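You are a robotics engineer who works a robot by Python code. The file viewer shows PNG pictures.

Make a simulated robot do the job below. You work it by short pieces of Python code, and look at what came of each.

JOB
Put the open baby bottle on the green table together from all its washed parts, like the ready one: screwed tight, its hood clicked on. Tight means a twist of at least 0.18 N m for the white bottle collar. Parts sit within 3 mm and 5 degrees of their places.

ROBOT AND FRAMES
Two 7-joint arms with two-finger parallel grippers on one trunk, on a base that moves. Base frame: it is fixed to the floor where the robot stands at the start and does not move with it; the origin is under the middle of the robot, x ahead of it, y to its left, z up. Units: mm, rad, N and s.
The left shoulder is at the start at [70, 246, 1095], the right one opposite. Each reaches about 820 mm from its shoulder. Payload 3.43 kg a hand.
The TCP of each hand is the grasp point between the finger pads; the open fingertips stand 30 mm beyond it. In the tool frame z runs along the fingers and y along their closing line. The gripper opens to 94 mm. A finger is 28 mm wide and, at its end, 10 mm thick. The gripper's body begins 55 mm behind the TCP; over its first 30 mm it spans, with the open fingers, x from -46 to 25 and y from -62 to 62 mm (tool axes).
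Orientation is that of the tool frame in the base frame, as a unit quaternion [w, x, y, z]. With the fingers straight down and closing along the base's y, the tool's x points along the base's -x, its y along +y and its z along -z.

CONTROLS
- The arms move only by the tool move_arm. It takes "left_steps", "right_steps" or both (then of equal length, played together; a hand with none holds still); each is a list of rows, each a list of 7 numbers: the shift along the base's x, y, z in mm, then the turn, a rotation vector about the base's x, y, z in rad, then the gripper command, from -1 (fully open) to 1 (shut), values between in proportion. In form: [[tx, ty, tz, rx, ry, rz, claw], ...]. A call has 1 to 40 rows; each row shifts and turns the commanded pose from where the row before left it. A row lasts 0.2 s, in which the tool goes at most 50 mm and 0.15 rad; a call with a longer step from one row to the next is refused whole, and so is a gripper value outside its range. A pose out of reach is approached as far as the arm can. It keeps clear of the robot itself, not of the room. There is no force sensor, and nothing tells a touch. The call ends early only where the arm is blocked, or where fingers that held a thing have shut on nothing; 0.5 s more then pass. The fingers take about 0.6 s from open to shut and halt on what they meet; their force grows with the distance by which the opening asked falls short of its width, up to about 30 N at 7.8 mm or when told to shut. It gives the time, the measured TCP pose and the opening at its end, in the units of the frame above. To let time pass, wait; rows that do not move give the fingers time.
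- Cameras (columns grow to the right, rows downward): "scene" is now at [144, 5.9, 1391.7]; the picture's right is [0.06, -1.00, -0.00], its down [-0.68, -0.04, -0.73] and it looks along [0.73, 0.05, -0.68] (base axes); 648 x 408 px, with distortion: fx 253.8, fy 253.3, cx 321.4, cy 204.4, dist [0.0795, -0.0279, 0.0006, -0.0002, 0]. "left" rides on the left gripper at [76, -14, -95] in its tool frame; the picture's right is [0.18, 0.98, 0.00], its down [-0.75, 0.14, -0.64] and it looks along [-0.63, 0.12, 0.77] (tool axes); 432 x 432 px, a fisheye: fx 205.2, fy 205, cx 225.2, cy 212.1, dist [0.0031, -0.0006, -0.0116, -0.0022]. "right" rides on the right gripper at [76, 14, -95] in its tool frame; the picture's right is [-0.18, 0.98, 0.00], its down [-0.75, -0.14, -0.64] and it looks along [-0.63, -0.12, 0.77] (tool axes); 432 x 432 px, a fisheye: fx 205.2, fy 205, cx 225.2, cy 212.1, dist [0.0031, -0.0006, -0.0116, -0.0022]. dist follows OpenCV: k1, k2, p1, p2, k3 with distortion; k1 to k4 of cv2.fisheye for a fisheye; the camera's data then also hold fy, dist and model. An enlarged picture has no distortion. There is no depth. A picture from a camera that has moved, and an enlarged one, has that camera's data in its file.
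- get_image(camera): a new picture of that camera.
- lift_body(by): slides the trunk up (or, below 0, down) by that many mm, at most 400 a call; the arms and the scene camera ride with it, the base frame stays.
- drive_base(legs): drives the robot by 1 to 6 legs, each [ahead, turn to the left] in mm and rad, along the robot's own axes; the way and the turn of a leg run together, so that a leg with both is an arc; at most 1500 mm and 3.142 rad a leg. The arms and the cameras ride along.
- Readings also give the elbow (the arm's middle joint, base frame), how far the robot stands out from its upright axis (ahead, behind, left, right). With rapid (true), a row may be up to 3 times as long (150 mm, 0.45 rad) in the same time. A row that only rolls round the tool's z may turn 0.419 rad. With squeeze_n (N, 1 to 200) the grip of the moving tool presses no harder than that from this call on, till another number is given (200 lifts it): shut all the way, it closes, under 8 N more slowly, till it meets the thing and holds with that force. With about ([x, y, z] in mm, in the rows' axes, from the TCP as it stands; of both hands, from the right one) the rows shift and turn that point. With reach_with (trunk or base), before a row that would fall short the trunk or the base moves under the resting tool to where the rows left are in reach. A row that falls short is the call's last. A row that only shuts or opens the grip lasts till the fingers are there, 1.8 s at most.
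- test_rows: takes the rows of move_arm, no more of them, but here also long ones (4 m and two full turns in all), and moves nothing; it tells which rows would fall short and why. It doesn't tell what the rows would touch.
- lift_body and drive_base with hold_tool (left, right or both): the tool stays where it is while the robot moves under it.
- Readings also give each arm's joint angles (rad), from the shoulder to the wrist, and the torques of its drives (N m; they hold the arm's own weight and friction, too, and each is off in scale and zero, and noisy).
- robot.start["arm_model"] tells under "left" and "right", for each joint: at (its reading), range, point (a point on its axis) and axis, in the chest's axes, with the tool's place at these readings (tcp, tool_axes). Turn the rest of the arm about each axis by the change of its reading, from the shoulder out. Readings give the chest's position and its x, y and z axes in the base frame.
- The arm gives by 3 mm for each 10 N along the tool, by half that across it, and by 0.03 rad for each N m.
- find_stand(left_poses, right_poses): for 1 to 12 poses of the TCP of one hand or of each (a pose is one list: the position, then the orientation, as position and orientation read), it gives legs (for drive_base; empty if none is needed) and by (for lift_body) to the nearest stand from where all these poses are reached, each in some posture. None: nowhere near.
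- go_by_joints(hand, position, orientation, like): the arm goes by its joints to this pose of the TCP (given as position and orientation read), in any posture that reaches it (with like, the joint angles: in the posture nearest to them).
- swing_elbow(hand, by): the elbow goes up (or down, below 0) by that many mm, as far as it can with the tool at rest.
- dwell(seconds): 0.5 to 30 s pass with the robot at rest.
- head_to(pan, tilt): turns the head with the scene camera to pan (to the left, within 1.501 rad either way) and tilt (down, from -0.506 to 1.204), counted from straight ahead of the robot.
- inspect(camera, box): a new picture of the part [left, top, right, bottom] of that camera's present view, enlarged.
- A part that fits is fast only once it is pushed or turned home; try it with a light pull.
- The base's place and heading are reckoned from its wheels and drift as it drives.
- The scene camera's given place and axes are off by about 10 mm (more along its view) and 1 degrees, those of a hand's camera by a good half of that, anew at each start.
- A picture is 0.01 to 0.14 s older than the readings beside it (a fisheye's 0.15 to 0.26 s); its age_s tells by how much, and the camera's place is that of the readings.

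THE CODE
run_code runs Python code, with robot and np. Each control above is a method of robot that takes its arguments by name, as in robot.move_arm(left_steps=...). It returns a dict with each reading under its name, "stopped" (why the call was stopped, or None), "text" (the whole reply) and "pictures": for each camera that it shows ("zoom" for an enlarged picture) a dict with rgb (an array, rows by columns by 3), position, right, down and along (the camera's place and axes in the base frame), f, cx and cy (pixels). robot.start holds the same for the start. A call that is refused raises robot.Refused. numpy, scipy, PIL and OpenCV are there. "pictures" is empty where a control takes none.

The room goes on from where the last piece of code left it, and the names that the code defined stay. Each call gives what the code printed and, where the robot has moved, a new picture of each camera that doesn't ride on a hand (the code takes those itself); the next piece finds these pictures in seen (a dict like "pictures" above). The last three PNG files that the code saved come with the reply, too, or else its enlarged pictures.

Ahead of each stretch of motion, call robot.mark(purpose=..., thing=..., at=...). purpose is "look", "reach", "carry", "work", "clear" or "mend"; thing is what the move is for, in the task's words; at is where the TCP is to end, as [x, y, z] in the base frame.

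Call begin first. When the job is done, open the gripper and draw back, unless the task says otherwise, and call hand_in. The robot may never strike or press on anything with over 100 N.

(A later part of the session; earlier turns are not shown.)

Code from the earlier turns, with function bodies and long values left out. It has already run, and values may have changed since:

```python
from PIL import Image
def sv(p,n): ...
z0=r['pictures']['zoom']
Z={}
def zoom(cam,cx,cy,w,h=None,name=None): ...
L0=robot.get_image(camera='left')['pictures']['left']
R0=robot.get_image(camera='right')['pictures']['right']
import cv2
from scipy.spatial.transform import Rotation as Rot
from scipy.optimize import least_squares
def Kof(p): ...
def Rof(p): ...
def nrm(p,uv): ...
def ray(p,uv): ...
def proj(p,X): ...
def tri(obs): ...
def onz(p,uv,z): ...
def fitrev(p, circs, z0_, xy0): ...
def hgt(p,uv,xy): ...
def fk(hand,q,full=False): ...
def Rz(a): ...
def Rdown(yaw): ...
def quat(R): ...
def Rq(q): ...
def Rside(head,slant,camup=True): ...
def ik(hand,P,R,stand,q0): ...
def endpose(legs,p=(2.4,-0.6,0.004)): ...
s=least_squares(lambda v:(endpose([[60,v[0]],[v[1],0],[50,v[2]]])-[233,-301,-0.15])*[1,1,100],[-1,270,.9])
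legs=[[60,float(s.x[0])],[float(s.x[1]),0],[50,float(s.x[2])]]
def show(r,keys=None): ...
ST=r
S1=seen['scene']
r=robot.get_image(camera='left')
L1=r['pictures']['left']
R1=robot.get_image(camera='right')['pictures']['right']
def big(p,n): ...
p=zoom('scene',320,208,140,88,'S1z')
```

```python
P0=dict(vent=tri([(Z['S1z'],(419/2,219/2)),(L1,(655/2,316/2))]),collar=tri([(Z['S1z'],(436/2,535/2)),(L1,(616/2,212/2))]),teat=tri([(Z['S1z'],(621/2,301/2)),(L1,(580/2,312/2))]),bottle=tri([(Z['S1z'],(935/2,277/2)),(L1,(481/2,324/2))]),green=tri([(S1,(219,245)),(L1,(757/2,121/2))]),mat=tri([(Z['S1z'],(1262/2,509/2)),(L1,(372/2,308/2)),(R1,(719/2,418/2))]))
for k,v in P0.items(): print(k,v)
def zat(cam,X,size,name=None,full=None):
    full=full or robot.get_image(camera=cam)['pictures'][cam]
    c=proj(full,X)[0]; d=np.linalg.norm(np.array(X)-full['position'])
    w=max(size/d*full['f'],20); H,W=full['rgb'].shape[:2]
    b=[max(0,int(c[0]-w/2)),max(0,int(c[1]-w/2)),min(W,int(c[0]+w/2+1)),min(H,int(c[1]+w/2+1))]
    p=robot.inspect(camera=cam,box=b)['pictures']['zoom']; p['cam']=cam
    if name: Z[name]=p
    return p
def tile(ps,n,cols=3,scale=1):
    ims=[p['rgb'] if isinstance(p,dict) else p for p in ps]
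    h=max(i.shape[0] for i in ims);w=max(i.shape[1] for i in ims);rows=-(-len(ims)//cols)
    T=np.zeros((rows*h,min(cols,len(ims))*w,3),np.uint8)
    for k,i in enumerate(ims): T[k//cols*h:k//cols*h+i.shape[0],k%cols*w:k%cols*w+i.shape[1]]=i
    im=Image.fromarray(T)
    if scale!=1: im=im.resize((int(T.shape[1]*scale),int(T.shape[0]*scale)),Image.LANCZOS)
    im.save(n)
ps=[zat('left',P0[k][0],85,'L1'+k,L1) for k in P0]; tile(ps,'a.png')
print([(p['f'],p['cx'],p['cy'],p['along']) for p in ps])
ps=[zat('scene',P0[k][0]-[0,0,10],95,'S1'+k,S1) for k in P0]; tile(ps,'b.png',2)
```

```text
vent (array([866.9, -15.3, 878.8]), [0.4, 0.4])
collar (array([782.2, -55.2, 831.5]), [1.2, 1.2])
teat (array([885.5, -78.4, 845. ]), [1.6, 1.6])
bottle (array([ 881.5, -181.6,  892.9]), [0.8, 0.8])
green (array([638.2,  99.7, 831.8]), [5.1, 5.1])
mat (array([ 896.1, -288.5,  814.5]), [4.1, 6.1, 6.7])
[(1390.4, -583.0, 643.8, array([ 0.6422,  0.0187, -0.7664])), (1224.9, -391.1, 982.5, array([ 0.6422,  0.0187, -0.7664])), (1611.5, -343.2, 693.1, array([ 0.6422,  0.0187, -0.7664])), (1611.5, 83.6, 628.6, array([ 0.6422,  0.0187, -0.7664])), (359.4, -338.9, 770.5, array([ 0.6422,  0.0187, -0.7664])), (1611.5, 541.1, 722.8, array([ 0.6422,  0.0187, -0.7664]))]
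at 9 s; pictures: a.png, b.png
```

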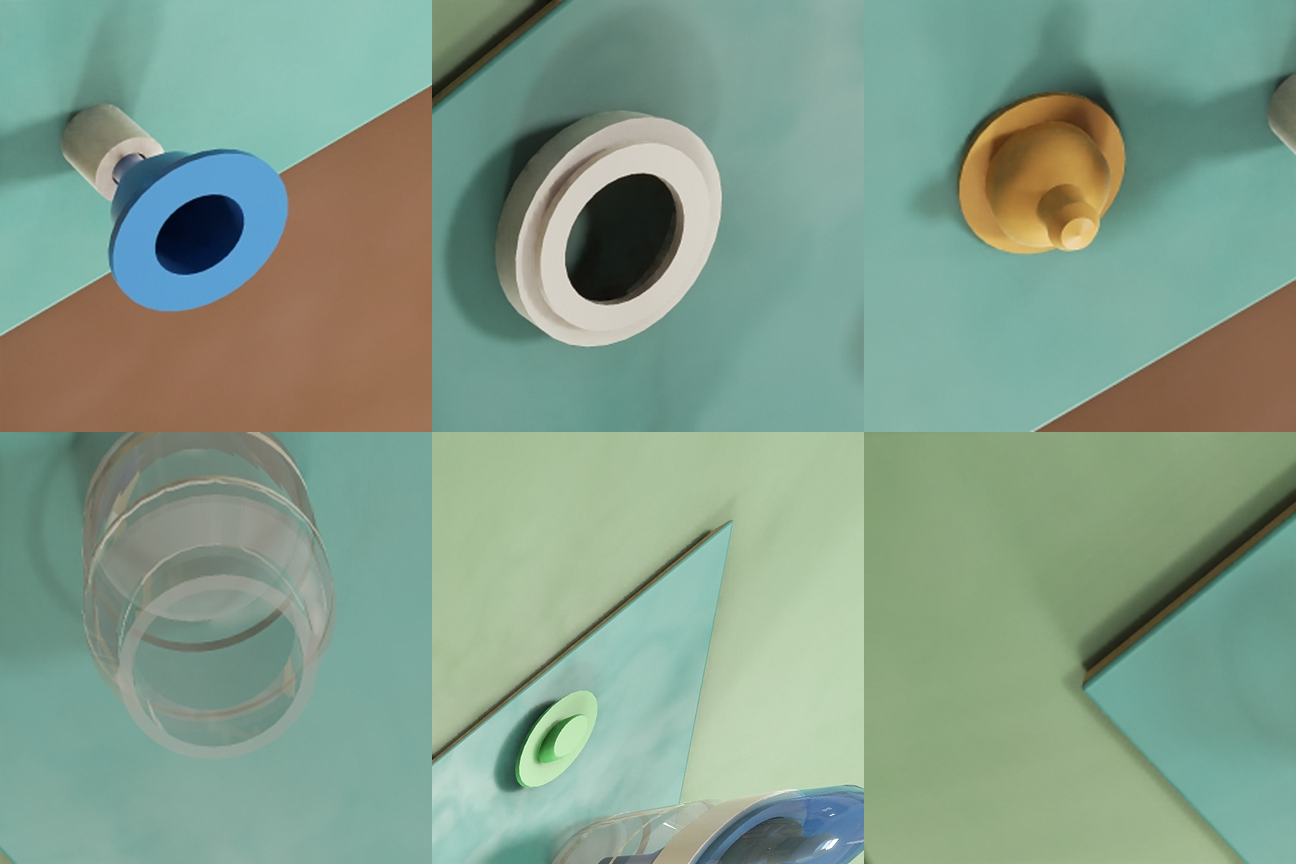

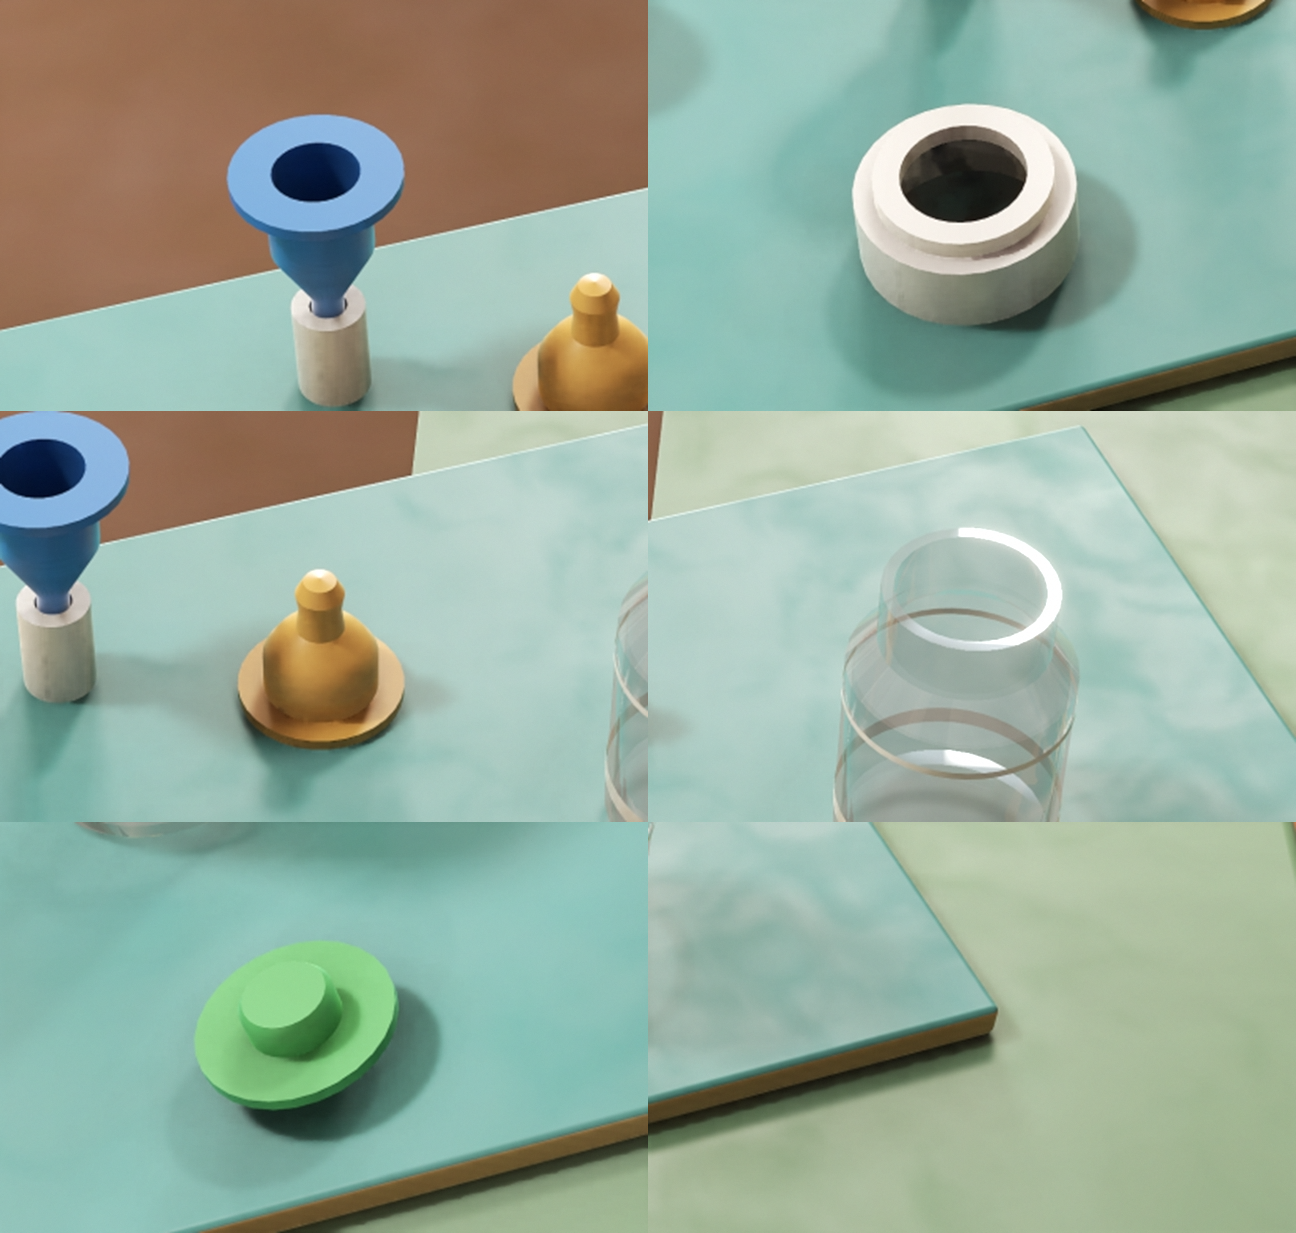

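```python
def pose(r,hand): return np.array(r[hand+'_position'],float),Rq(r[hand+'_orientation'])
def intool(p,uv,tp,zt):
    o,d=ray(p,uv); o=tp[1].T@(o-tp[0]); d=tp[1].T@d; return (o+d*(zt-o[2])/d[2]).round(1)
tp=pose(robot.start,'left')
print(robot.start['left_position'],robot.start['left_orientation'])
for n,uv in [('lf1',(303,90)),('lf1',(311,220)),('lf2',(151,74)),('lf2',(97,197))]: print(intool(Z[n],uv,tp,30))
for hand,pp,st in (('left',L0,robot.start),('left',L1,ST),('right',R0,robot.start),('right',R1,ST)):
    t=pose(st,hand); print(hand,(t[1].T@(pp['position']-t[0])).round(2),(t[1].T@Rof(pp)).round(4).T.tolist())
tl=pose(ST,'left'); tr=pose(ST,'right')
a=zat('scene',tl[0]+tl[1]@[0,47,25],60,'S1lfp',S1); b=zat('scene',tl[0]+tl[1]@[0,-47,25],60,'S1lfm',S1); c=zat('scene',tr[0]+tr[1]@[0,47,25],70,'S1rfp',S1)
def marks(p,Xs,col=(255,0,0),im=None):
    im=p['rgb'].copy() if im is None else im
    for u,v in proj(p,Xs): cv2.circle(im,(int(round(u*16)),int(round(v*16))),24,col,-1,cv2.LINE_AA,4)
    return im
def tips(t,w=94): return np.array([t[0]+t[1]@[x,y*w/2,30] for x in (-14,14) for y in (-1,1)])
tile([marks(a,tips(tl)),marks(b,tips(tl)),marks(c,tips(tr))],'a.png',2)
ps=[zat('left',tl[0]+tl[1]@[0,y,28],45,'lf%d'%y,L1) for y in (-47,47)]+[zat('right',tr[0]+tr[1]@[0,y,28],45,'rf%d'%y,R1) for y in (-47,47)]
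tile([marks(p,tips(t)) for p,t in zip(ps,(tl,tl,tr,tr))],'b.png',2)
```

```text
[559.9, 180.0, 1114.5] [0.0, 0.0, 1.0, -0.001]
[ 10.5 -54.6  30. ]
[-17.8 -54.9  30. ]
[10.  43.1 30. ]
[-18.   43.1  30. ]
left [ 76.2  -13.79 -94.27] [[0.1839, 0.9829, -0.0017], [-0.7533, 0.1398, -0.6427], [-0.6315, 0.1195, 0.7661]]
left [ 75.59 -13.81 -94.18] [[0.1832, 0.9831, -0.0029], [-0.7536, 0.1385, -0.6426], [-0.6313, 0.1199, 0.7662]]
right [ 75.78  14.44 -94.12] [[-0.1847, 0.9828, 0.0025], [-0.7549, -0.1402, -0.6407], [-0.6293, -0.1202, 0.7678]]
right [ 75.5   14.35 -95.01] [[-0.1847, 0.9828, 0.001], [-0.7537, -0.141, -0.6419], [-0.6307, -0.1194, 0.7668]]
at 9 s; pictures: a.png, b.png
```

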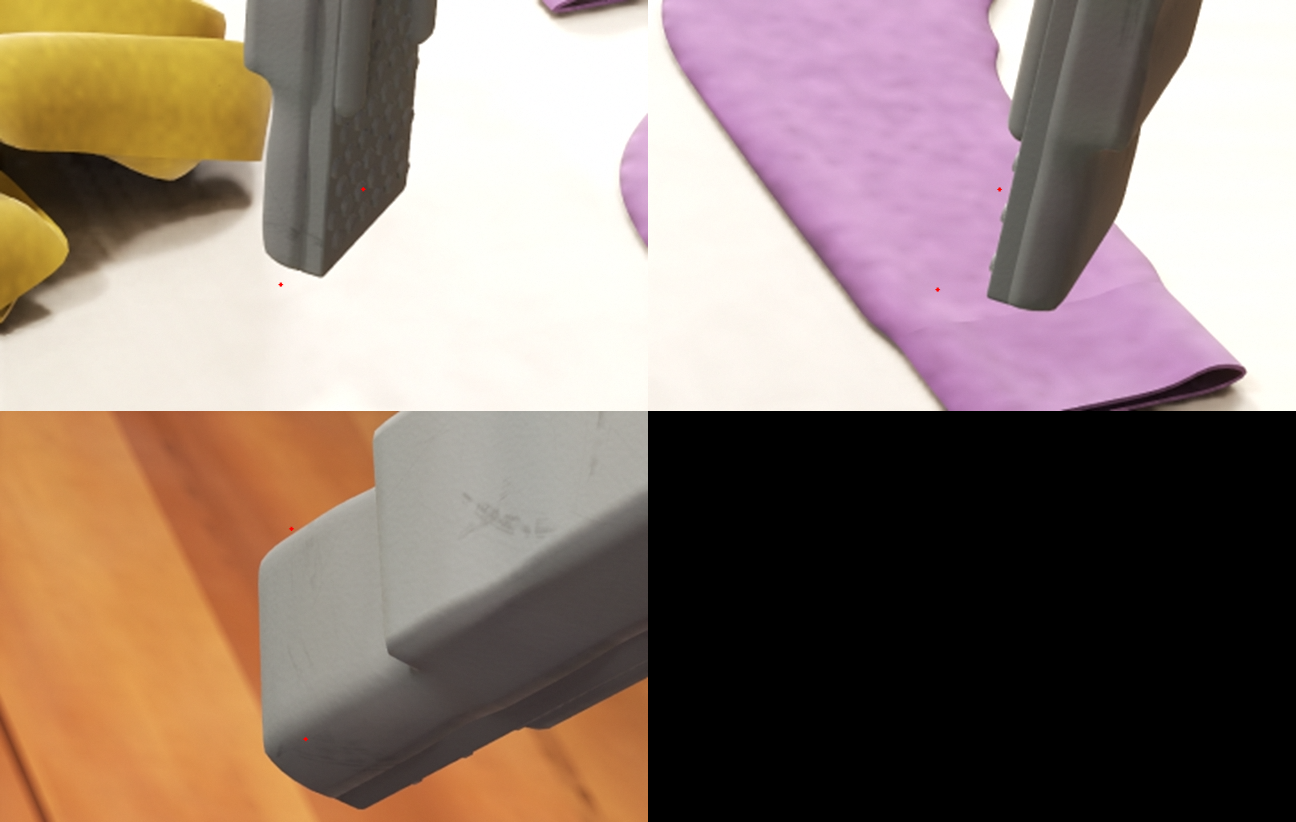

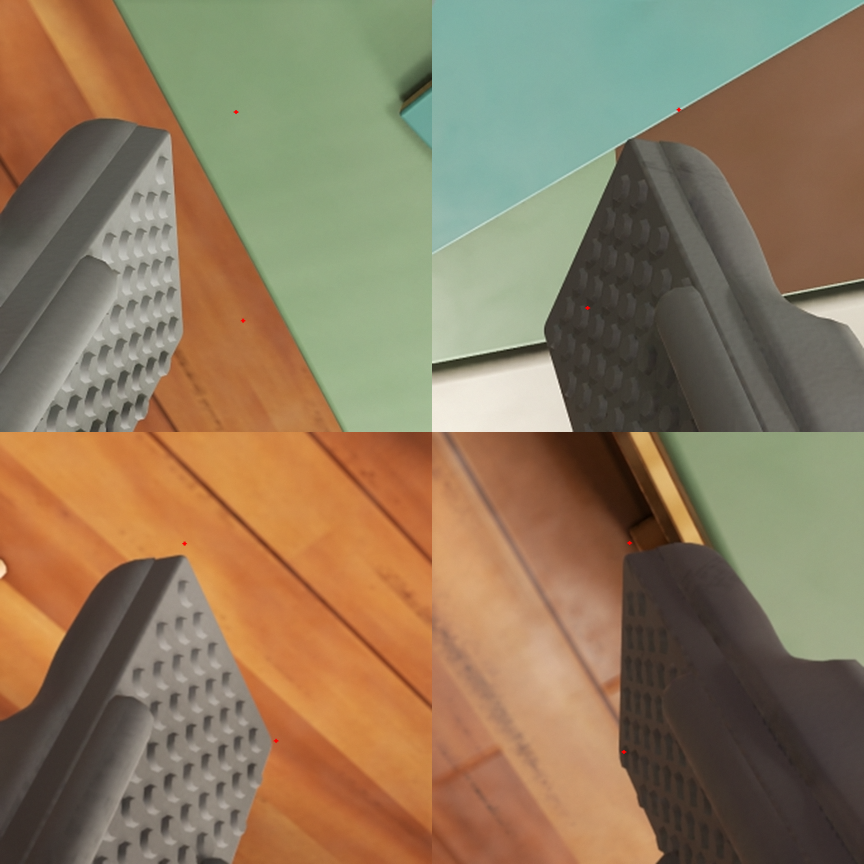

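```python
from scipy import ndimage as ndi
def samp(p,X,blur=0.8):
    if 'sm' not in p: p['sm']=cv2.GaussianBlur(p['rgb'].astype(np.float32),(0,0),blur)
    sh=X.shape[:-1]; uv=proj(p,X.reshape(-1,3))
    return np.stack([ndi.map_coordinates(p['sm'][...,c],[uv[:,1],uv[:,0]],order=1,mode='nearest') for c in range(3)],-1).reshape(*sh,3)
def ring(c,r,th=None):
    th=np.linspace(0,2*np.pi,72,endpoint=False) if th is None else th
    return np.array(c)+r*np.c_[np.cos(th),np.sin(th),0*th]
def fitc(p,c,r,search=3,arc=None,win=0.6,fixr=False,cap=25):
    c=np.array(c,float); th=np.linspace(0,2*np.pi,96,endpoint=False) if arc is None else np.concatenate([np.linspace(a,b,48) for a,b in arc])
    n=np.c_[np.cos(th),np.sin(th),0*th]
    if search>0:
        g=np.arange(-search,search+.01,0.25); O=np.array([[a,b,0] for a in g for b in g]); best=(-1,)
        for rr in ([r] if fixr else r*np.array([.97,.985,1,1.015,1.03])):
            A=samp(p,c+O[:,None]+n*(rr-.25));B=samp(p,c+O[:,None]+n*(rr+.25))
            s=np.sqrt(np.minimum(np.linalg.norm(A-B,axis=-1),cap)).mean(1); i=s.argmax()
            if s[i]>best[0]: best=(s[i],O[i],rr)
        c=c+best[1]; r=best[2]
    for it in range(3):
        t=np.arange(-win,win+.001,0.03)
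        A=samp(p,c+n[:,None]*(r+t)[None,:,None]); G=np.linalg.norm(ndi.gaussian_filter1d(A,3,axis=1,order=1,mode='nearest'),axis=-1)
        k=G.argmax(1); ok=(k>1)&(k<len(t)-2); E=(c+n*(r+t[k])[:,None])[ok]
        s=least_squares(lambda v:np.linalg.norm(E[:,:2]-v[:2],axis=1)-(r if fixr else v[2]),[c[0],c[1],r],loss='cauchy',f_scale=0.1)
        c[:2]=s.x[:2]; r=r if fixr else s.x[2]
    return c,r,E,float(np.mean(np.abs(s.fun)<0.15)*ok.mean())
def dots(p,X,col=(255,0,0),im=None):
    im=p['rgb'].copy() if im is None else im
    for u,v in proj(p,X):
        if abs(u)<5000 and abs(v)<5000: cv2.circle(im,(int(round(u*16)),int(round(v*16))),12,col,-1,cv2.LINE_AA,4)
    return im
OBS=[]  # (view, cam, pic, landmark, uv, size)
RAD=dict(vent=10.35,collar=15.1,teat=20.7,bottle=21,green=20.55)
def addc(view,cam,p,lm,c0,r=None,**k):
    c,rr,E,q=fitc(p,c0,r or RAD[lm],**k)
    OBS[:]=[o for o in OBS if not(o[0]==view and o[3]==lm)]
    OBS.append((view,cam,p,lm,proj(p,c)[0],rr/np.linalg.norm(c-p['position'])))
    print(view,lm,c.round(2),round(2*rr,2),round(q,2)); return dots(p,E)
def addp(view,cam,p,lm,uv):
    OBS[:]=[o for o in OBS if not(o[0]==view and o[3]==lm)]
    OBS.append((view,cam,p,lm,np.array(uv,float),None))
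ims=[]
for lm,uv,z in [('vent',(199,234),879),('collar',(625-432,239),833.8),('teat',(1043-864,174),812.6),('bottle',(215,667-432),893.3),('green',(557-432,739-432),821.4)]:
    p=Z['L1'+lm]; ims.append(addc('L1','left',p,lm,onz(p,uv,z),search=2))
p=Z['L0z']; ims.append(addc('L0','left',p,'green',onz(p,(147,184),821.4),search=2))
p=Z['R0z']; ims.append(addc('R0','right',p,'green',onz(p,(115,205),821.4),search=2))
tile(ims,'a.png',4)
ims=[]
for v,p,lm,uv,z in [('S1',Z['S1vent'],'vent',(316,172),879),('S1',Z['S1collar'],'collar',(964-648,174),833.8),('S1',Z['S1teat'],'teat',(321,683-411),812.6),('S1',Z['S1bottle'],'bottle',(971-648,589-411),893.3),('S1',Z['S1green'],'green',(296,1021-822),821.4),
  ('S0',Z['vent'],'vent',(260,122),879),('S0',Z['collar'],'collar',(324,168),833.8),('S0',Z['vent'],'teat',(424,255),812.6),('S0',Z['bottle'],'bottle',(359,78),893.3),('S0',Z['green'],'green',(323,176),821.4)]:
    ims.append(addc(v,'scene',p,lm,onz(p,uv,z),search=1))
tile(ims,'b.png',3,0.8)
```

```text
L1 vent [867.23 -14.39 879.  ] 20.78 1.0
L1 collar [782.15 -56.57 833.8 ] 30.13 0.98
L1 teat [886.67 -76.47 812.6 ] 41.12 0.86
L1 bottle [ 884.12 -179.92  893.3 ] 42.35 0.88
L1 green [636.44  99.07 821.4 ] 40.84 0.67
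L0 green [640.03  98.67 821.4 ] 41.24 0.8
R0 green [636.11 103.79 821.4 ] 40.37 0.4
S1 vent [866.94 -14.71 879.  ] 20.7 0.98
S1 collar [781.   -54.67 833.8 ] 30.11 0.99
S1 teat [884.36 -77.09 812.6 ] 41.06 0.79
S1 bottle [ 881.09 -180.81  893.3 ] 42.18 0.84
S1 green [638.48 105.89 821.4 ] 41.07 0.99
S0 vent [863.85 -18.31 879.  ] 20.47 0.93
S0 collar [778.27 -58.68 833.8 ] 30.02 0.97
S0 teat [881.2  -80.38 812.6 ] 40.95 0.71
S0 bottle [ 877.8  -184.52  893.3 ] 41.83 0.65
S0 green [637.18 100.74 821.4 ] 40.98 0.97
at 9 s; pictures: a.png, b.png
```

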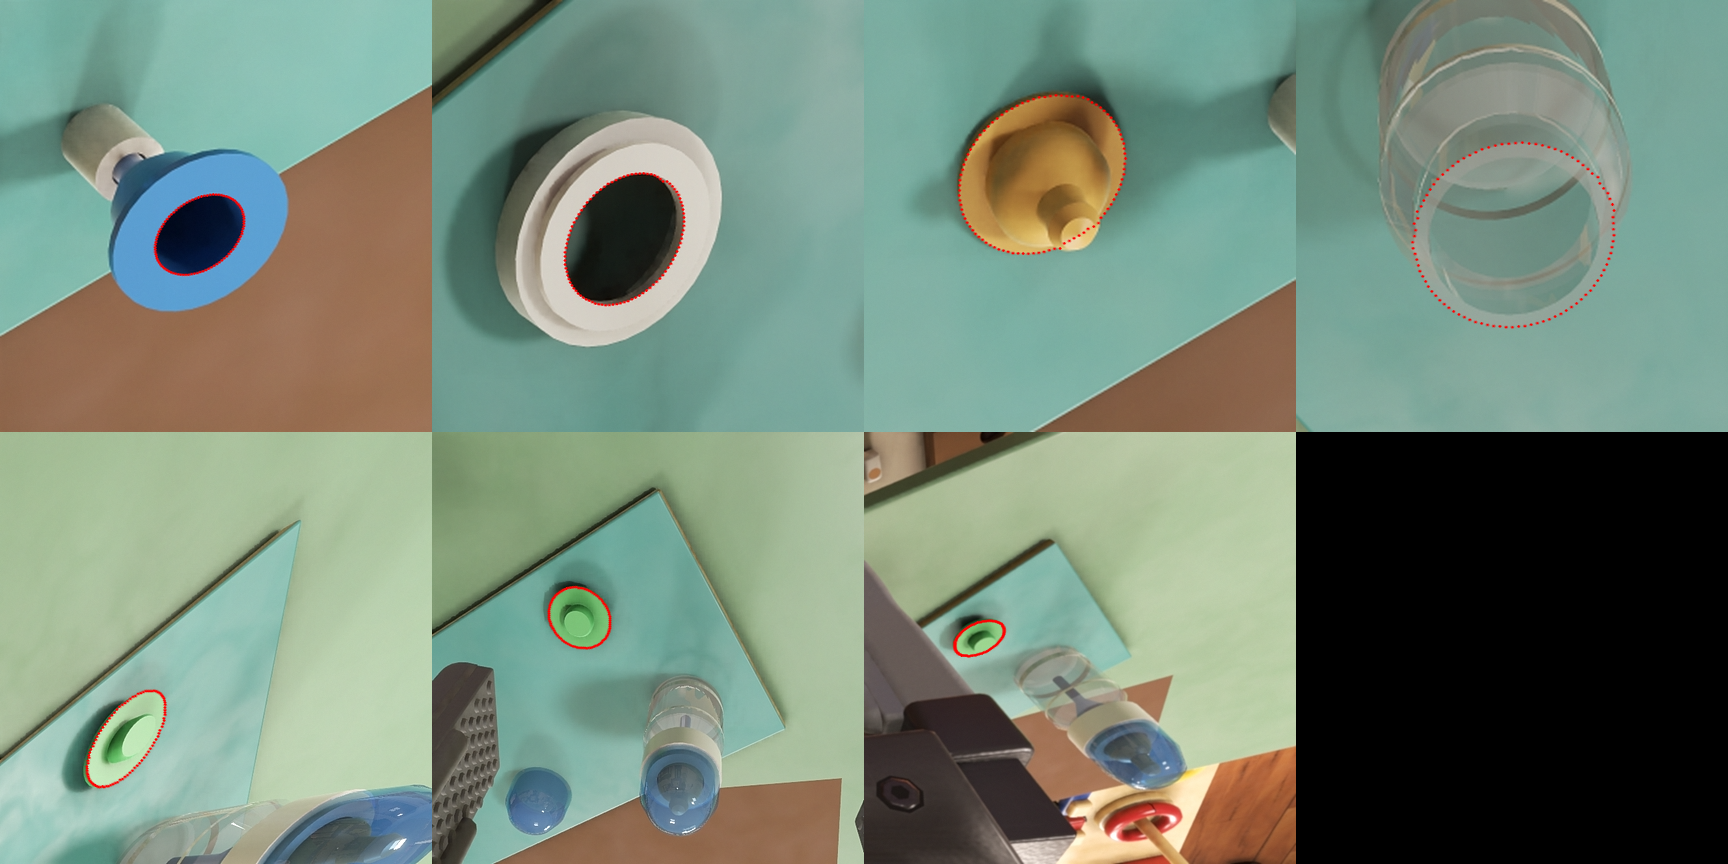

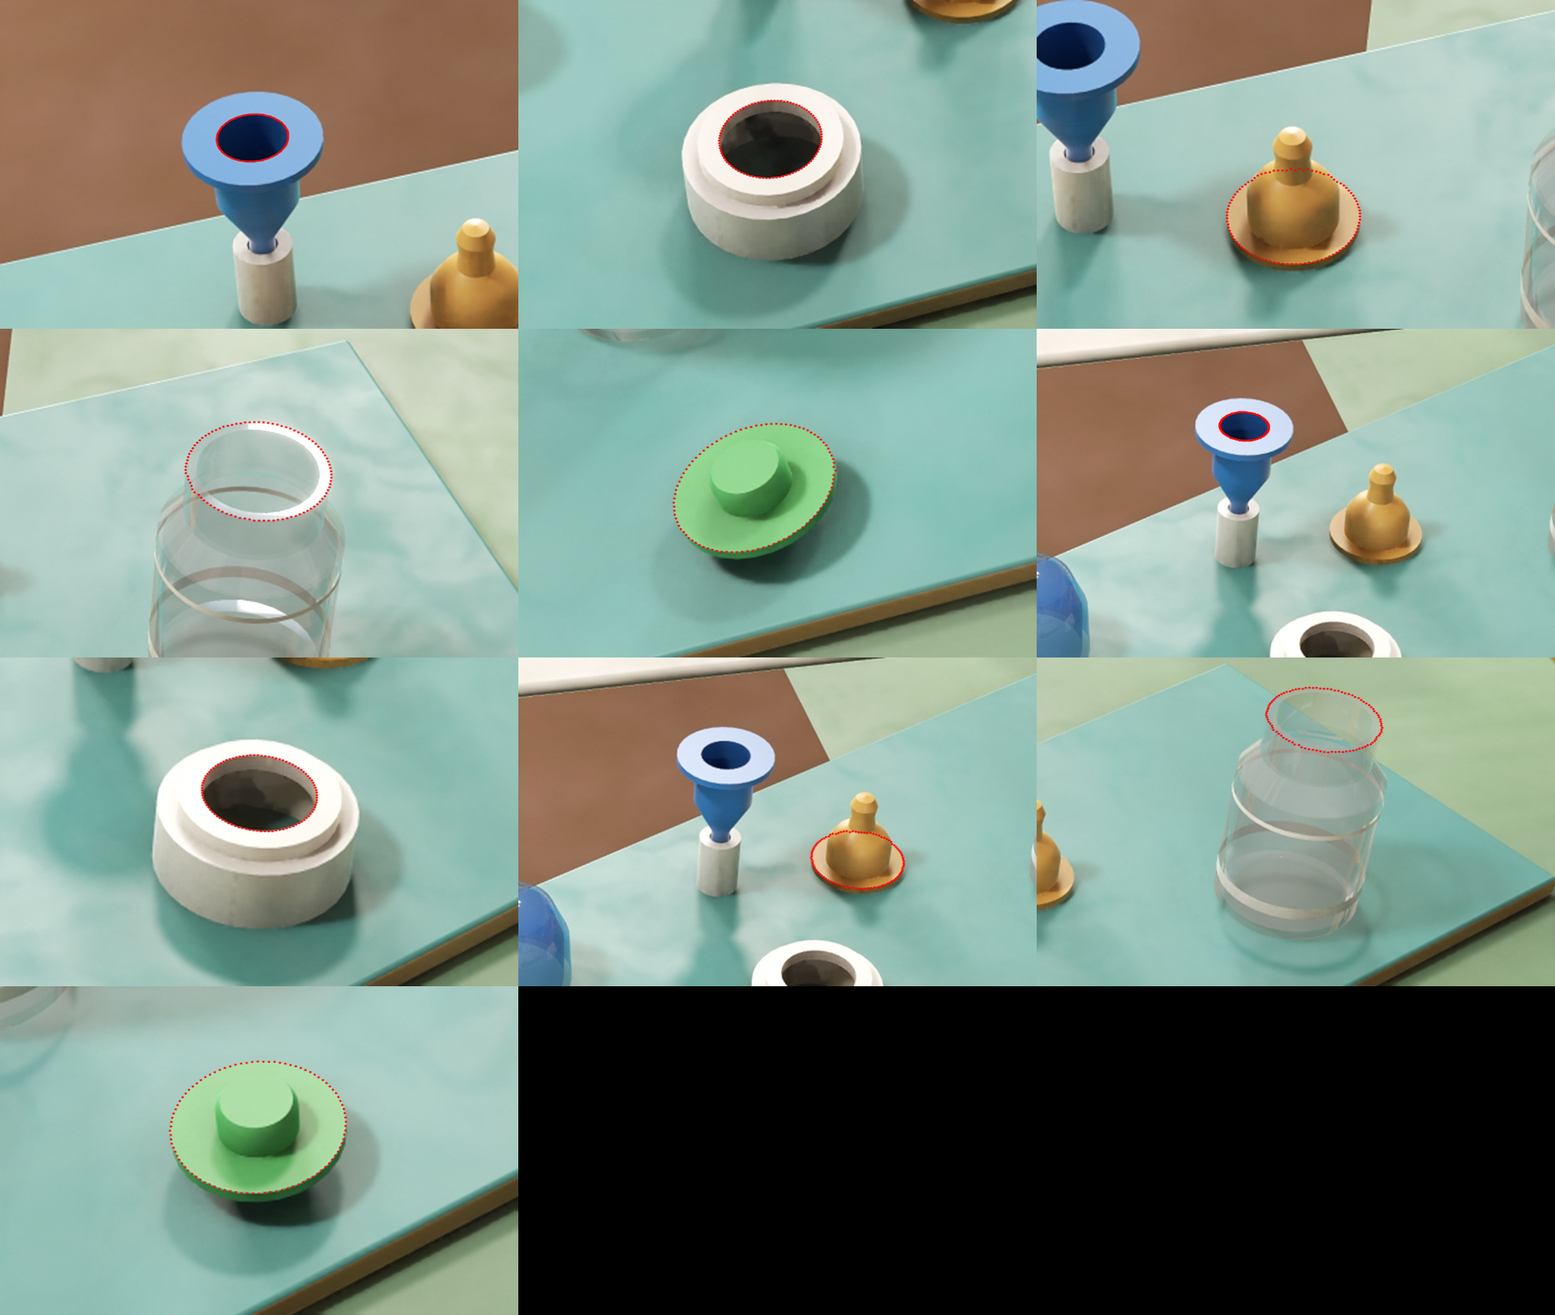

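```python
def orth(M):
    u,s,vt=np.linalg.svd(M); return u@vt
MNT={'left':(np.array([75.8,-14.1,-94.6]),orth(np.array([[0.1841,0.9829,0],[-0.7537,0.1412,-0.642],[-0.631,0.1182,0.7667]]).T)),
     'right':(np.array([75.8,14.1,-94.6]),orth(np.array([[-0.1841,0.9829,0],[-0.7537,-0.1412,-0.642],[-0.631,-0.1182,0.7667]]).T))}
addp('L0','left',Z['L0z'],'mA',(225,57));addp('R0','right',Z['R0z'],'mA',(191,110));addp('L1','left',Z['L1green'],'mA',(300,88));addp('S0','scene',z0,'mA',(132,378))
addp('S0','scene',Z['ready'],'mB',(136,322));addp('L0','left',Z['L0z'],'mB',(352,297));addp('R0','right',Z['R0z'],'mB',(267,224))
addp('S0','scene',Z['bottle'],'mC',(236,8));addp('S1','scene',Z['S1bottle'],'mC',(434,15))
addp('S1','scene',Z['S1mat'],'mD',(349,187));addp('L1','left',Z['L1mat'],'mD',(220,254));addp('S0','scene',z0,'mD',(614,127))
# finger obs: (view, cam, pic, hand view, sx, sy, width, uv)
FO=[('L1','left',Z['lf-47'],'L1',1,-1,94,(171,130)),('L1','left',Z['lf-47'],'L1',-1,-1,94,(183,331)),('L1','left',Z['lf47'],'L1',1,1,94,(196,139)),('L1','left',Z['lf47'],'L1',-1,1,94,(112,329)),
('R1','right',Z['rf-47'],'R1',1,-1,94,(184,123)),('R1','right',Z['rf-47'],'R1',-1,-1,94,(272,312)),('R1','right',Z['rf47'],'R1',1,1,94,(192,123)),('R1','right',Z['rf47'],'R1',-1,1,94,(187,323)),
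('S1','scene',Z['S1lfp'],'L1',1,1,94,(322,277)),('S1','scene',Z['S1lfp'],'L1',-1,1,94,(405,188)),('S1','scene',Z['S1lfm'],'L1',1,-1,94,(340,298)),('S1','scene',Z['S1rfp'],'R1',1,1,94,(363,398)),
('S0','scene',Z['lg'],'L0',1,1,94,(277,375)),('S0','scene',Z['lg'],'L0',-1,1,94,(292,349)),('S0','scene',Z['lg'],'L0',1,-1,94,(419,383)),('S0','scene',Z['rf'],'R0',1,1,94,(293,374)),('S0','scene',Z['rg'],'R0',1,-1,94,(336,360)),('S0','scene',Z['rg'],'R0',-1,-1,94,(317,321))]
ZH=dict(vent=69.1,collar=23.8,teat=2.6,bottle=83.3,green=11.4,mA=0,mB=0,mC=0,mD=0)
ZS=dict(vent=1,collar=.5,teat=.4,bottle=1,green=3,mA=.3,mB=.3,mC=.3,mD=.3)
CAL={c:np.zeros(6) for c in ('scene','left','right')}; VN={}; LM={}; MISC=dict(drift=np.zeros(3),fing=np.array([13.8,1.,30.]),zm=np.array([810.]))
def rv(v): return Rot.from_rotvec(v).as_matrix()
def ba(verbose=True):
    views={}
    for o in OBS+FO: views.setdefault(o[0],(o[1],np.array(o[2]['position'],float),Rof(o[2])))
    for o in OBS:
        if o[3] not in LM: LM[o[3]]=np.r_[onz(o[2],o[4],MISC['zm'][0]+ZH[o[3]]),RAD.get(o[3],1)]
    for v in views: VN.setdefault(v,np.zeros(6))
    blocks=[(d,k) for d in (CAL,VN,LM,MISC) for k in d]
    def unpack(x):
        i=0
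        for d,k in blocks: n=len(d[k]); d[k]=x[i:i+n].copy(); i+=n
    N=[nrm(o[2],o[4])[0] for o in OBS]; NF=[nrm(o[2],o[7])[0] for o in FO]
    def res(x,rep=False):
        unpack(x); out=[]; C={};T={}
        for v,(cam,P,R) in views.items():
            R=rv(VN[v][3:]/1000)@R; P=P+VN[v][:3]
            if v in('S0','L0','R0'): Rd=Rz(MISC['drift'][2]/1000); P=Rd@P+[*MISC['drift'][:2],0]; R=Rd@R
            if cam!='scene': Rt=R@MNT[cam][1].T; T[v]=(P-Rt@MNT[cam][0],Rt)
            C[v]=(P+R@CAL[cam][:3],R@rv(CAL[cam][3:]/1000))
        for v in VN: out+=list(VN[v]/[.3,.3,.3,1,1,1])
        for o,n in zip(OBS,N):
            P,R=C[o[0]]; X=R.T@(LM[o[3]][:3]-P); d=np.linalg.norm(X); e=X-n*d
            sg=(0.08+d*0.0003) if o[5] else (0.3+d*0.001)
            if o[0]=='R0': sg*=2
            out+=list(e/sg)
            if o[5]: out.append((o[5]*d-LM[o[3]][3])/(0.03+d*0.0002))
            if rep and np.linalg.norm(e)>1.5*sg: print('  res',o[0],o[3],e.round(2))
        f=MISC['fing']
        for o,n in zip(FO,NF):
            P,R=C[o[0]]; t=T[o[3]]; X=R.T@(t[0]+t[1]@[o[4]*f[0],o[5]*(o[6]/2+f[1]),f[2]]-P); d=np.linalg.norm(X); e=X-n*d
            sg=0.05+d*0.001; out+=list(e/sg)
            if rep and np.linalg.norm(e)>1.5*sg: print('  fres',o[0],o[3],o[4],o[5],e.round(2))
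        out+=list(CAL['scene']/[7,7,12,15,15,15])+list(CAL['left']/[4,4,6,8,8,8])+list(CAL['right']/[4,4,6,8,8,8])
        out+=list(MISC['drift']/[8,8,20])+list((f-[13.8,1,30])/[.5,1,.4])
        for k in LM: out+=[(LM[k][2]-MISC['zm'][0]-ZH[k])/ZS[k],(LM[k][3]-RAD.get(k,1))/1]
        return np.array(out)
    x0=np.concatenate([d[k] for d,k in blocks])
    s=least_squares(res,x0,loss='soft_l1',f_scale=2,max_nfev=15,diff_step=None); res(s.x,verbose)
    sd=np.sqrt(np.diag(np.linalg.pinv(s.jac.T@s.jac))); i=0
    for d,k in blocks:
        n=len(d[k])
        if verbose and d is not VN: print(k,d[k].round(2),'+-',sd[i:i+n].round(1))
        i+=n
    print('cost',round(s.cost,1),'n',len(s.fun)-len(x0))
np.set_printoptions(suppress=True,linewidth=160)
import time;t=time.time();ba();print(time.time()-t)
```

```text
fres S0 L0 -1 1 [-0.12  1.9   0.25]
scene [  4.04   4.07   5.16   6.36 -16.17 -21.99] +- [1.6 1.3 0.7 2.4 2.8 1.4]
left [ 5.87 -1.48  0.22  5.43  6.92 -4.22] +- [0.5 0.6 0.7 3.3 2.8 1.5]
right [ 0.47  0.38 -4.15  1.5   0.26  0.19] +- [0.4 0.6 0.7 3.3 2.5 1.9]
vent [861.89  -7.49 879.57  10.29] +- [1.2 1.1 1.3 0.1]
collar [777.41 -49.89 834.82  14.96] +- [1.  0.9 1.4 0.1]
teat [881.22 -69.03 813.73  20.4 ] +- [1.4 1.1 1.5 0.1]
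bottle [ 879.13 -172.19  895.07   20.9 ] +- [1.3 0.7 1.4 0.1]
green [631.15 104.38 823.06  20.34] +- [0.9 1.2 1.4 0.1]
mA [548.25 145.61 810.93   1.  ] +- [1.  1.4 1.5 1. ]
mB [693.31 264.74 810.96   1.  ] +- [1.5 1.8 1.5 1. ]
mC [1046.15 -163.27  810.97    1.  ] +- [2.5 1.5 1.5 1. ]
mD [ 901.88 -281.95  810.93    1.  ] +- [1.6 1.  1.5 1. ]
drift [-3.65 -1.35 -0.94] +- [1.2 1.8 2.1]
fing [13.73  1.15 29.99] +- [0.1 0.2 0.4]
zm [810.98] +- [1.5]
cost 16.6 n 139
0.6743040084838867
at 9 s; pictures: none, as the robot has not moved
```

```python
stand=(223,-300.4,-0.1575,1094.2)
def corr(p,cam=None,view=None):
    cam=cam or p['cam']; q=dict(p); R=Rof(p); P=np.array(p['position'],float)
    if view in VN: R=rv(VN[view][3:]/1000)@R; P=P+VN[view][:3]
    q['position']=P+R@CAL[cam][:3]; R=R@rv(CAL[cam][3:]/1000); q['right'],q['down'],q['along']=R.T; return q
def claw(w): return float(np.clip(1-2*w/94.,-1,1))
def rows(start,way,g0=None,v=45,w=0.14,n=None):
    # way: list of (P,R,claw[,speed]); straight pieces
    P,R=start; out=[]
    for k in way:
        P1,R1,g=np.array(k[0],float),k[1],k[2]; vv=k[3] if len(k)>3 else v
        d=P1-P; a=Rot.from_matrix(R1@R.T).as_rotvec()
        m=n or max(1,int(np.ceil(max(np.linalg.norm(d)/vv,np.linalg.norm(a)/w))))
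        out+=[[*map(float,d/m),*map(float,a/m),float(g)]]*m; P,R=P1,R1
    return out
B=LM['bottle'][:2]; zm=MISC['zm'][0]
for hd in (0.55,0.7,0.85,1.0):
    Rr=Rside(hd,0.2); G=np.array([*B,zm+35])-15*Rr[:,2]
    for q0 in ([1.4,0,1.1,1.,-.3,.3,1.6],[1.1,0,1.6,1.,-.3,.3,1.6]):
        print(hd,ik('right',G,Rr,stand,np.array(q0)),ik('right',G-60*Rr[:,2]+[0,0,10],Rr,stand,np.array(q0)))
Rr=Rside(0.75,0.2); G=np.array([*B,zm+35])-15*Rr[:,2]; pre=G-65*Rr[:,2]+[0,0,15]
rr=rows(tr,[(pre,Rr,-1),(G,Rr,-1)]); print(len(rr)); print(robot.test_rows(right_steps=rr)['text'])
q=np.array(ST['right_joint angles']);P,R=tr
for k,x in enumerate(rr):
    P=P+x[:3];R=rv(x[3:6])@R; q,e,el=ik('right',P,R,stand,q)
    if k%2==0: print(P.round(),R[:,2].round(2),q,e,el)
```

```text
0.55 (array([ 1.28, -0.12,  1.29,  1.04, -0.51,  0.6 ,  1.78]), np.float64(0.0), array([ 530., -536., 1006.])) (array([ 1.37,  0.09,  1.25,  1.44, -0.48,  0.81,  1.67]), np.float64(0.0), array([ 534., -596., 1028.]))
0.55 (array([ 1.11, -0.09,  1.55,  1.04, -0.51,  0.53,  1.49]), np.float64(0.0), array([ 515., -540.,  967.])) (array([ 1.15,  0.13,  1.51,  1.44, -0.48,  0.75,  1.38]), np.float64(0.0), array([ 514., -604.,  974.]))
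0.7 (array([ 1.19, -0.06,  1.46,  1.02, -0.59,  0.32,  1.77]), np.float64(0.0), array([ 523., -551.,  984.])) (array([ 1.31,  0.17,  1.34,  1.42, -0.52,  0.52,  1.71]), np.float64(0.0), array([ 526., -618., 1014.]))
0.7 (array([ 1.1 , -0.05,  1.6 ,  1.02, -0.47,  0.28,  1.52]), np.float64(0.0), array([ 514., -551.,  965.])) (array([ 1.17,  0.19,  1.52,  1.42, -0.41,  0.48,  1.45]), np.float64(0.0), array([ 512., -621.,  980.]))
0.85 (array([ 1.1 , -0.05,  1.64,  0.95, -0.4 ,  0.01,  1.53]), np.float64(0.0), array([ 514., -553.,  965.])) (array([ 1.21,  0.22,  1.5 ,  1.35, -0.46,  0.2 ,  1.65]), np.float64(0.0), array([ 515., -630.,  990.]))
0.85 (array([ 1.1 , -0.05,  1.64,  0.95, -0.39,  0.01,  1.52]), np.float64(0.0), array([ 514., -553.,  965.])) (array([ 1.18,  0.22,  1.53,  1.35, -0.36,  0.19,  1.53]), np.float64(0.0), array([ 512., -630.,  984.]))
1.0 (array([ 1.14, -0.07,  1.61,  0.82, -0.15, -0.27,  1.44]), np.float64(0.0), array([ 519., -545.,  976.])) (array([ 1.19,  0.21,  1.56,  1.23, -0.25, -0.12,  1.53]), np.float64(0.0), array([ 514., -628.,  986.]))
1.0 (array([ 1.12, -0.08,  1.66,  0.82, -0.29, -0.27,  1.53]), np.float64(0.0), array([ 517., -545.,  971.])) (array([ 1.18,  0.21,  1.57,  1.23, -0.31, -0.12,  1.59]), np.float64(0.0), array([ 513., -627.,  985.]))
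20
every row is in reach
[ 579. -533. 1071.] [-0.02  0.09 -1.  ] [ 2.85  0.73  0.67  2.08 -0.21 -1.58  1.39] 0.0 [ 313. -744. 1307.]
[ 608. -497. 1048.] [-0.04  0.27 -0.96] [ 2.71  0.67  0.69  2.01 -0.17 -1.38  1.45] 0.0 [ 346. -737. 1301.]
[ 636. -461. 1026.] [-0.02  0.44 -0.9 ] [ 2.58  0.63  0.71  1.96 -0.14 -1.16  1.48] 0.0 [ 377. -732. 1289.]
[ 665. -425. 1003.] [ 0.04  0.59 -0.81] [ 2.44  0.6   0.74  1.92 -0.1  -0.92  1.5 ] 0.0 [ 406. -728. 1271.]
[ 693. -388.  980.] [ 0.13  0.7  -0.7 ] [ 2.29  0.57  0.78  1.88 -0.06 -0.66  1.49] 0.0 [ 435. -723. 1247.]
[ 722. -352.  957.] [ 0.25  0.78 -0.58] [ 2.11  0.53  0.87  1.84 -0.02 -0.4   1.46] 0.0 [ 464. -717. 1212.]
[ 750. -316.  934.] [ 0.38  0.81 -0.46] [ 1.88  0.5   1.01  1.78 -0.01 -0.14  1.41] 0.0 [ 491. -710. 1161.]
[ 779. -280.  911.] [ 0.52  0.78 -0.34] [ 1.6   0.44  1.2   1.69 -0.08  0.11  1.38] 0.0 [ 509. -693. 1092.]
[ 807. -244.  888.] [ 0.65  0.72 -0.24] [ 1.31  0.31  1.42  1.54 -0.25  0.32  1.4 ] 0.0 [ 514. -658. 1018.]
[ 845. -204.  863.] [ 0.72  0.67 -0.2 ] [ 1.14  0.1   1.56  1.24 -0.39  0.31  1.46] 0.0 [ 515. -595.  973.]
at 9 s; pictures: scene
```

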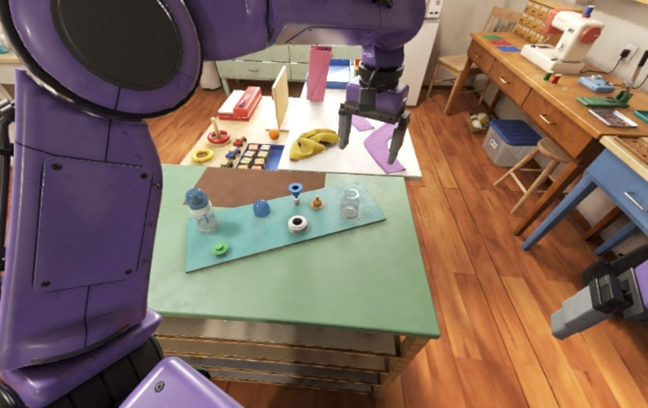

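```python
Rr=Rside(1.03,0.2); G=np.array([*B,zm+35])-15*Rr[:,2]; pre=G-55*Rr[:,2]+[0,0,12]
mid=pre-60*Rr[:,2]+[0,0,35]
rr=rows(tr,[(mid,Rr,-1),(pre,Rr,-1,25)])
YAW=-0.1
V=LM['vent'][:3]; preL=V+[0,0,30+25]
ll=rows(tl,[(preL+[-5,-15,55],Rdown(YAW),claw(62))],n=len(rr)-4)+rows((preL+[-5,-15,55],Rdown(YAW)),[(preL,Rdown(YAW),claw(62))],n=4)
t=robot.test_rows(right_steps=rr+rows((pre,Rr),[(G,Rr,-1)]))['text']; t2=robot.test_rows(left_steps=ll,right_steps=rr)['text']; print(len(rr),t,t2)
CMD={}
if t==t2=='every row is in reach':
    robot.mark(purpose='reach',thing='blue vent tube (left hand) and open baby bottle (right hand)',at=preL.round().tolist())
    r=robot.move_arm(left_steps=ll,right_steps=rr); show(r); ST=r
    CMD['left']=(preL,Rdown(YAW)); CMD['right']=(pre,Rr)
    def err(r):
        for h in CMD:
            P,R=pose(r,h); print(h,'pos',P,'err',(P-CMD[h][0]).round(1),Rot.from_matrix(R@CMD[h][1].T).as_rotvec().round(4),'w',r[h+'_gripper_width'])
    err(r); print(r['pictures'].keys())
```

```text
21 every row is in reach every row is in reach
time_s: 13.3
left_position: [860.8, -4.9, 934.6]
left_orientation: [0.0, 0.051, 0.999, 0.002]
left_gripper_width: 61.8
left_joint angles: [2.358, 0.4, 0.047, 1.295, -0.023, -1.248, 0.332]
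left_joint torques: [21.85, -4.76, 1.3, -6.54, 0.12, 0.1, -0.32]
left_elbow: [554.1, 9.5, 1264.8]
right_position: [845.6, -230.0, 872.3]
right_orientation: [-0.312, 0.675, 0.38, 0.55]
right_gripper_width: 93.9
right_joint angles: [1.269, 0.182, 1.452, 1.182, 0.269, -0.176, 1.143]
right_joint torques: [18.03, -1.38, 9.56, 2.43, -0.04, -0.17, 0.07]
right_elbow: [523.3, -621.0, 1008.1]
left joints allow a turn about the tool's z of: [3.84, -3.142]
right joints allow a turn about the tool's z of: [2.443, -5.236]
trunk travel left (down, up): [-675.0, 165.0]
robot x, y, heading: [224.6, -299.6, -0.16]
stands out: [666.0, 272.0, 445.0, 340.0]
chest position: [222.8, -300.3, 1094.2]
chest axes: [[0.9876, -0.1569, 0.0], [0.1569, 0.9876, 0.0001], [0.0, -0.0001, 1.0]]
head pan, tilt: [0.499, 0.798]
left pos [860.8  -4.9 934.6] err [-1.1  2.6  0. ] [ 0.004  -0.0002 -0.002 ] w 61.8
right pos [ 845.6 -230.   872.3] err [1.8 1.  0.4] [ 0.0003  0.0036 -0.0019] w 93.9
dict_keys([])
at 13 s; pictures: scene
```

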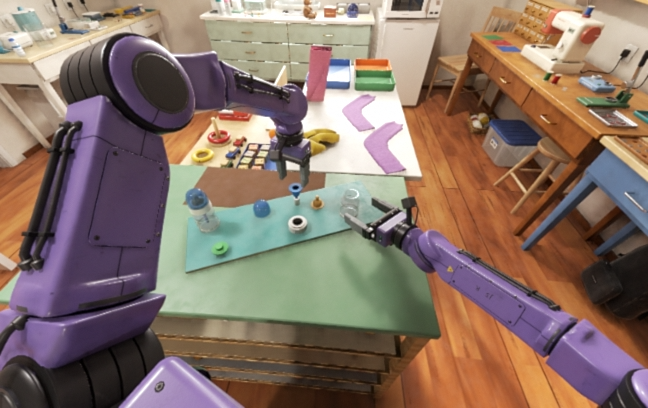

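```python
FULL={}
def toolof(p,cam,view=None):
    R=Rof(p); P=np.array(p['position'],float)
    if view in VN: R=rv(VN[view][3:]/1000)@R; P=P+VN[view][:3]
    Rt=R@MNT[cam][1].T; return P-Rt@MNT[cam][0],Rt
def snap(cam,view):
    p=robot.get_image(camera=cam)['pictures'][cam]; p['cam']=cam; FULL[view]=p; return p
def zv(view,X,size,name):
    f=FULL[view]; return zat(f['cam'],X,size,view+name,corr(f))
def observe(view,lms,**k):
    ims=[];f=FULL[view]
    for lm in lms:
        p=zv(view,LM[lm][:3],62,lm); uv=proj(corr(p),LM[lm][:3])[0]
        d=np.linalg.norm(LM[lm][:3]-corr(p)['position']); o,dd=ray(p,uv)
        ims.append(addc(view,f['cam'],p,lm,o+d*dd,LM[lm][3],**{'search':3,**k}))
    return ims
snap('left','L2');snap('right','R2');snap('scene','S2')
print(toolof(FULL['L2'],'left')[0],toolof(FULL['R2'],'right')[0],FULL['S2']['position'])
tile([FULL['L2'],FULL['R2']],'a.png',2,1.6)
ims=observe('L2',['vent','collar','teat','bottle'])+observe('R2',['bottle'])
tile(ims,'b.png')
p=zv('S2',[850,-130,890],300,'all'); big(p,'c.png')
```

```text
[861.05579768  -5.2686     934.45502628] [ 843.76010503 -231.30111647  872.5213899 ] [ 359.5 -277.4 1387.1]
L2 vent [864.35 -14.01 881.1 ] 20.77 1.0
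L2 collar [779.82 -55.23 835.97] 28.86 0.66
L2 teat [883.55 -76.03 815.51] 41.0 0.82
L2 bottle [ 880.18 -179.93  897.04] 42.14 0.78
R2 bottle [ 880.88 -170.24  891.98] 41.82 0.86
at 13 s; pictures: a.png, b.png, c.png
```

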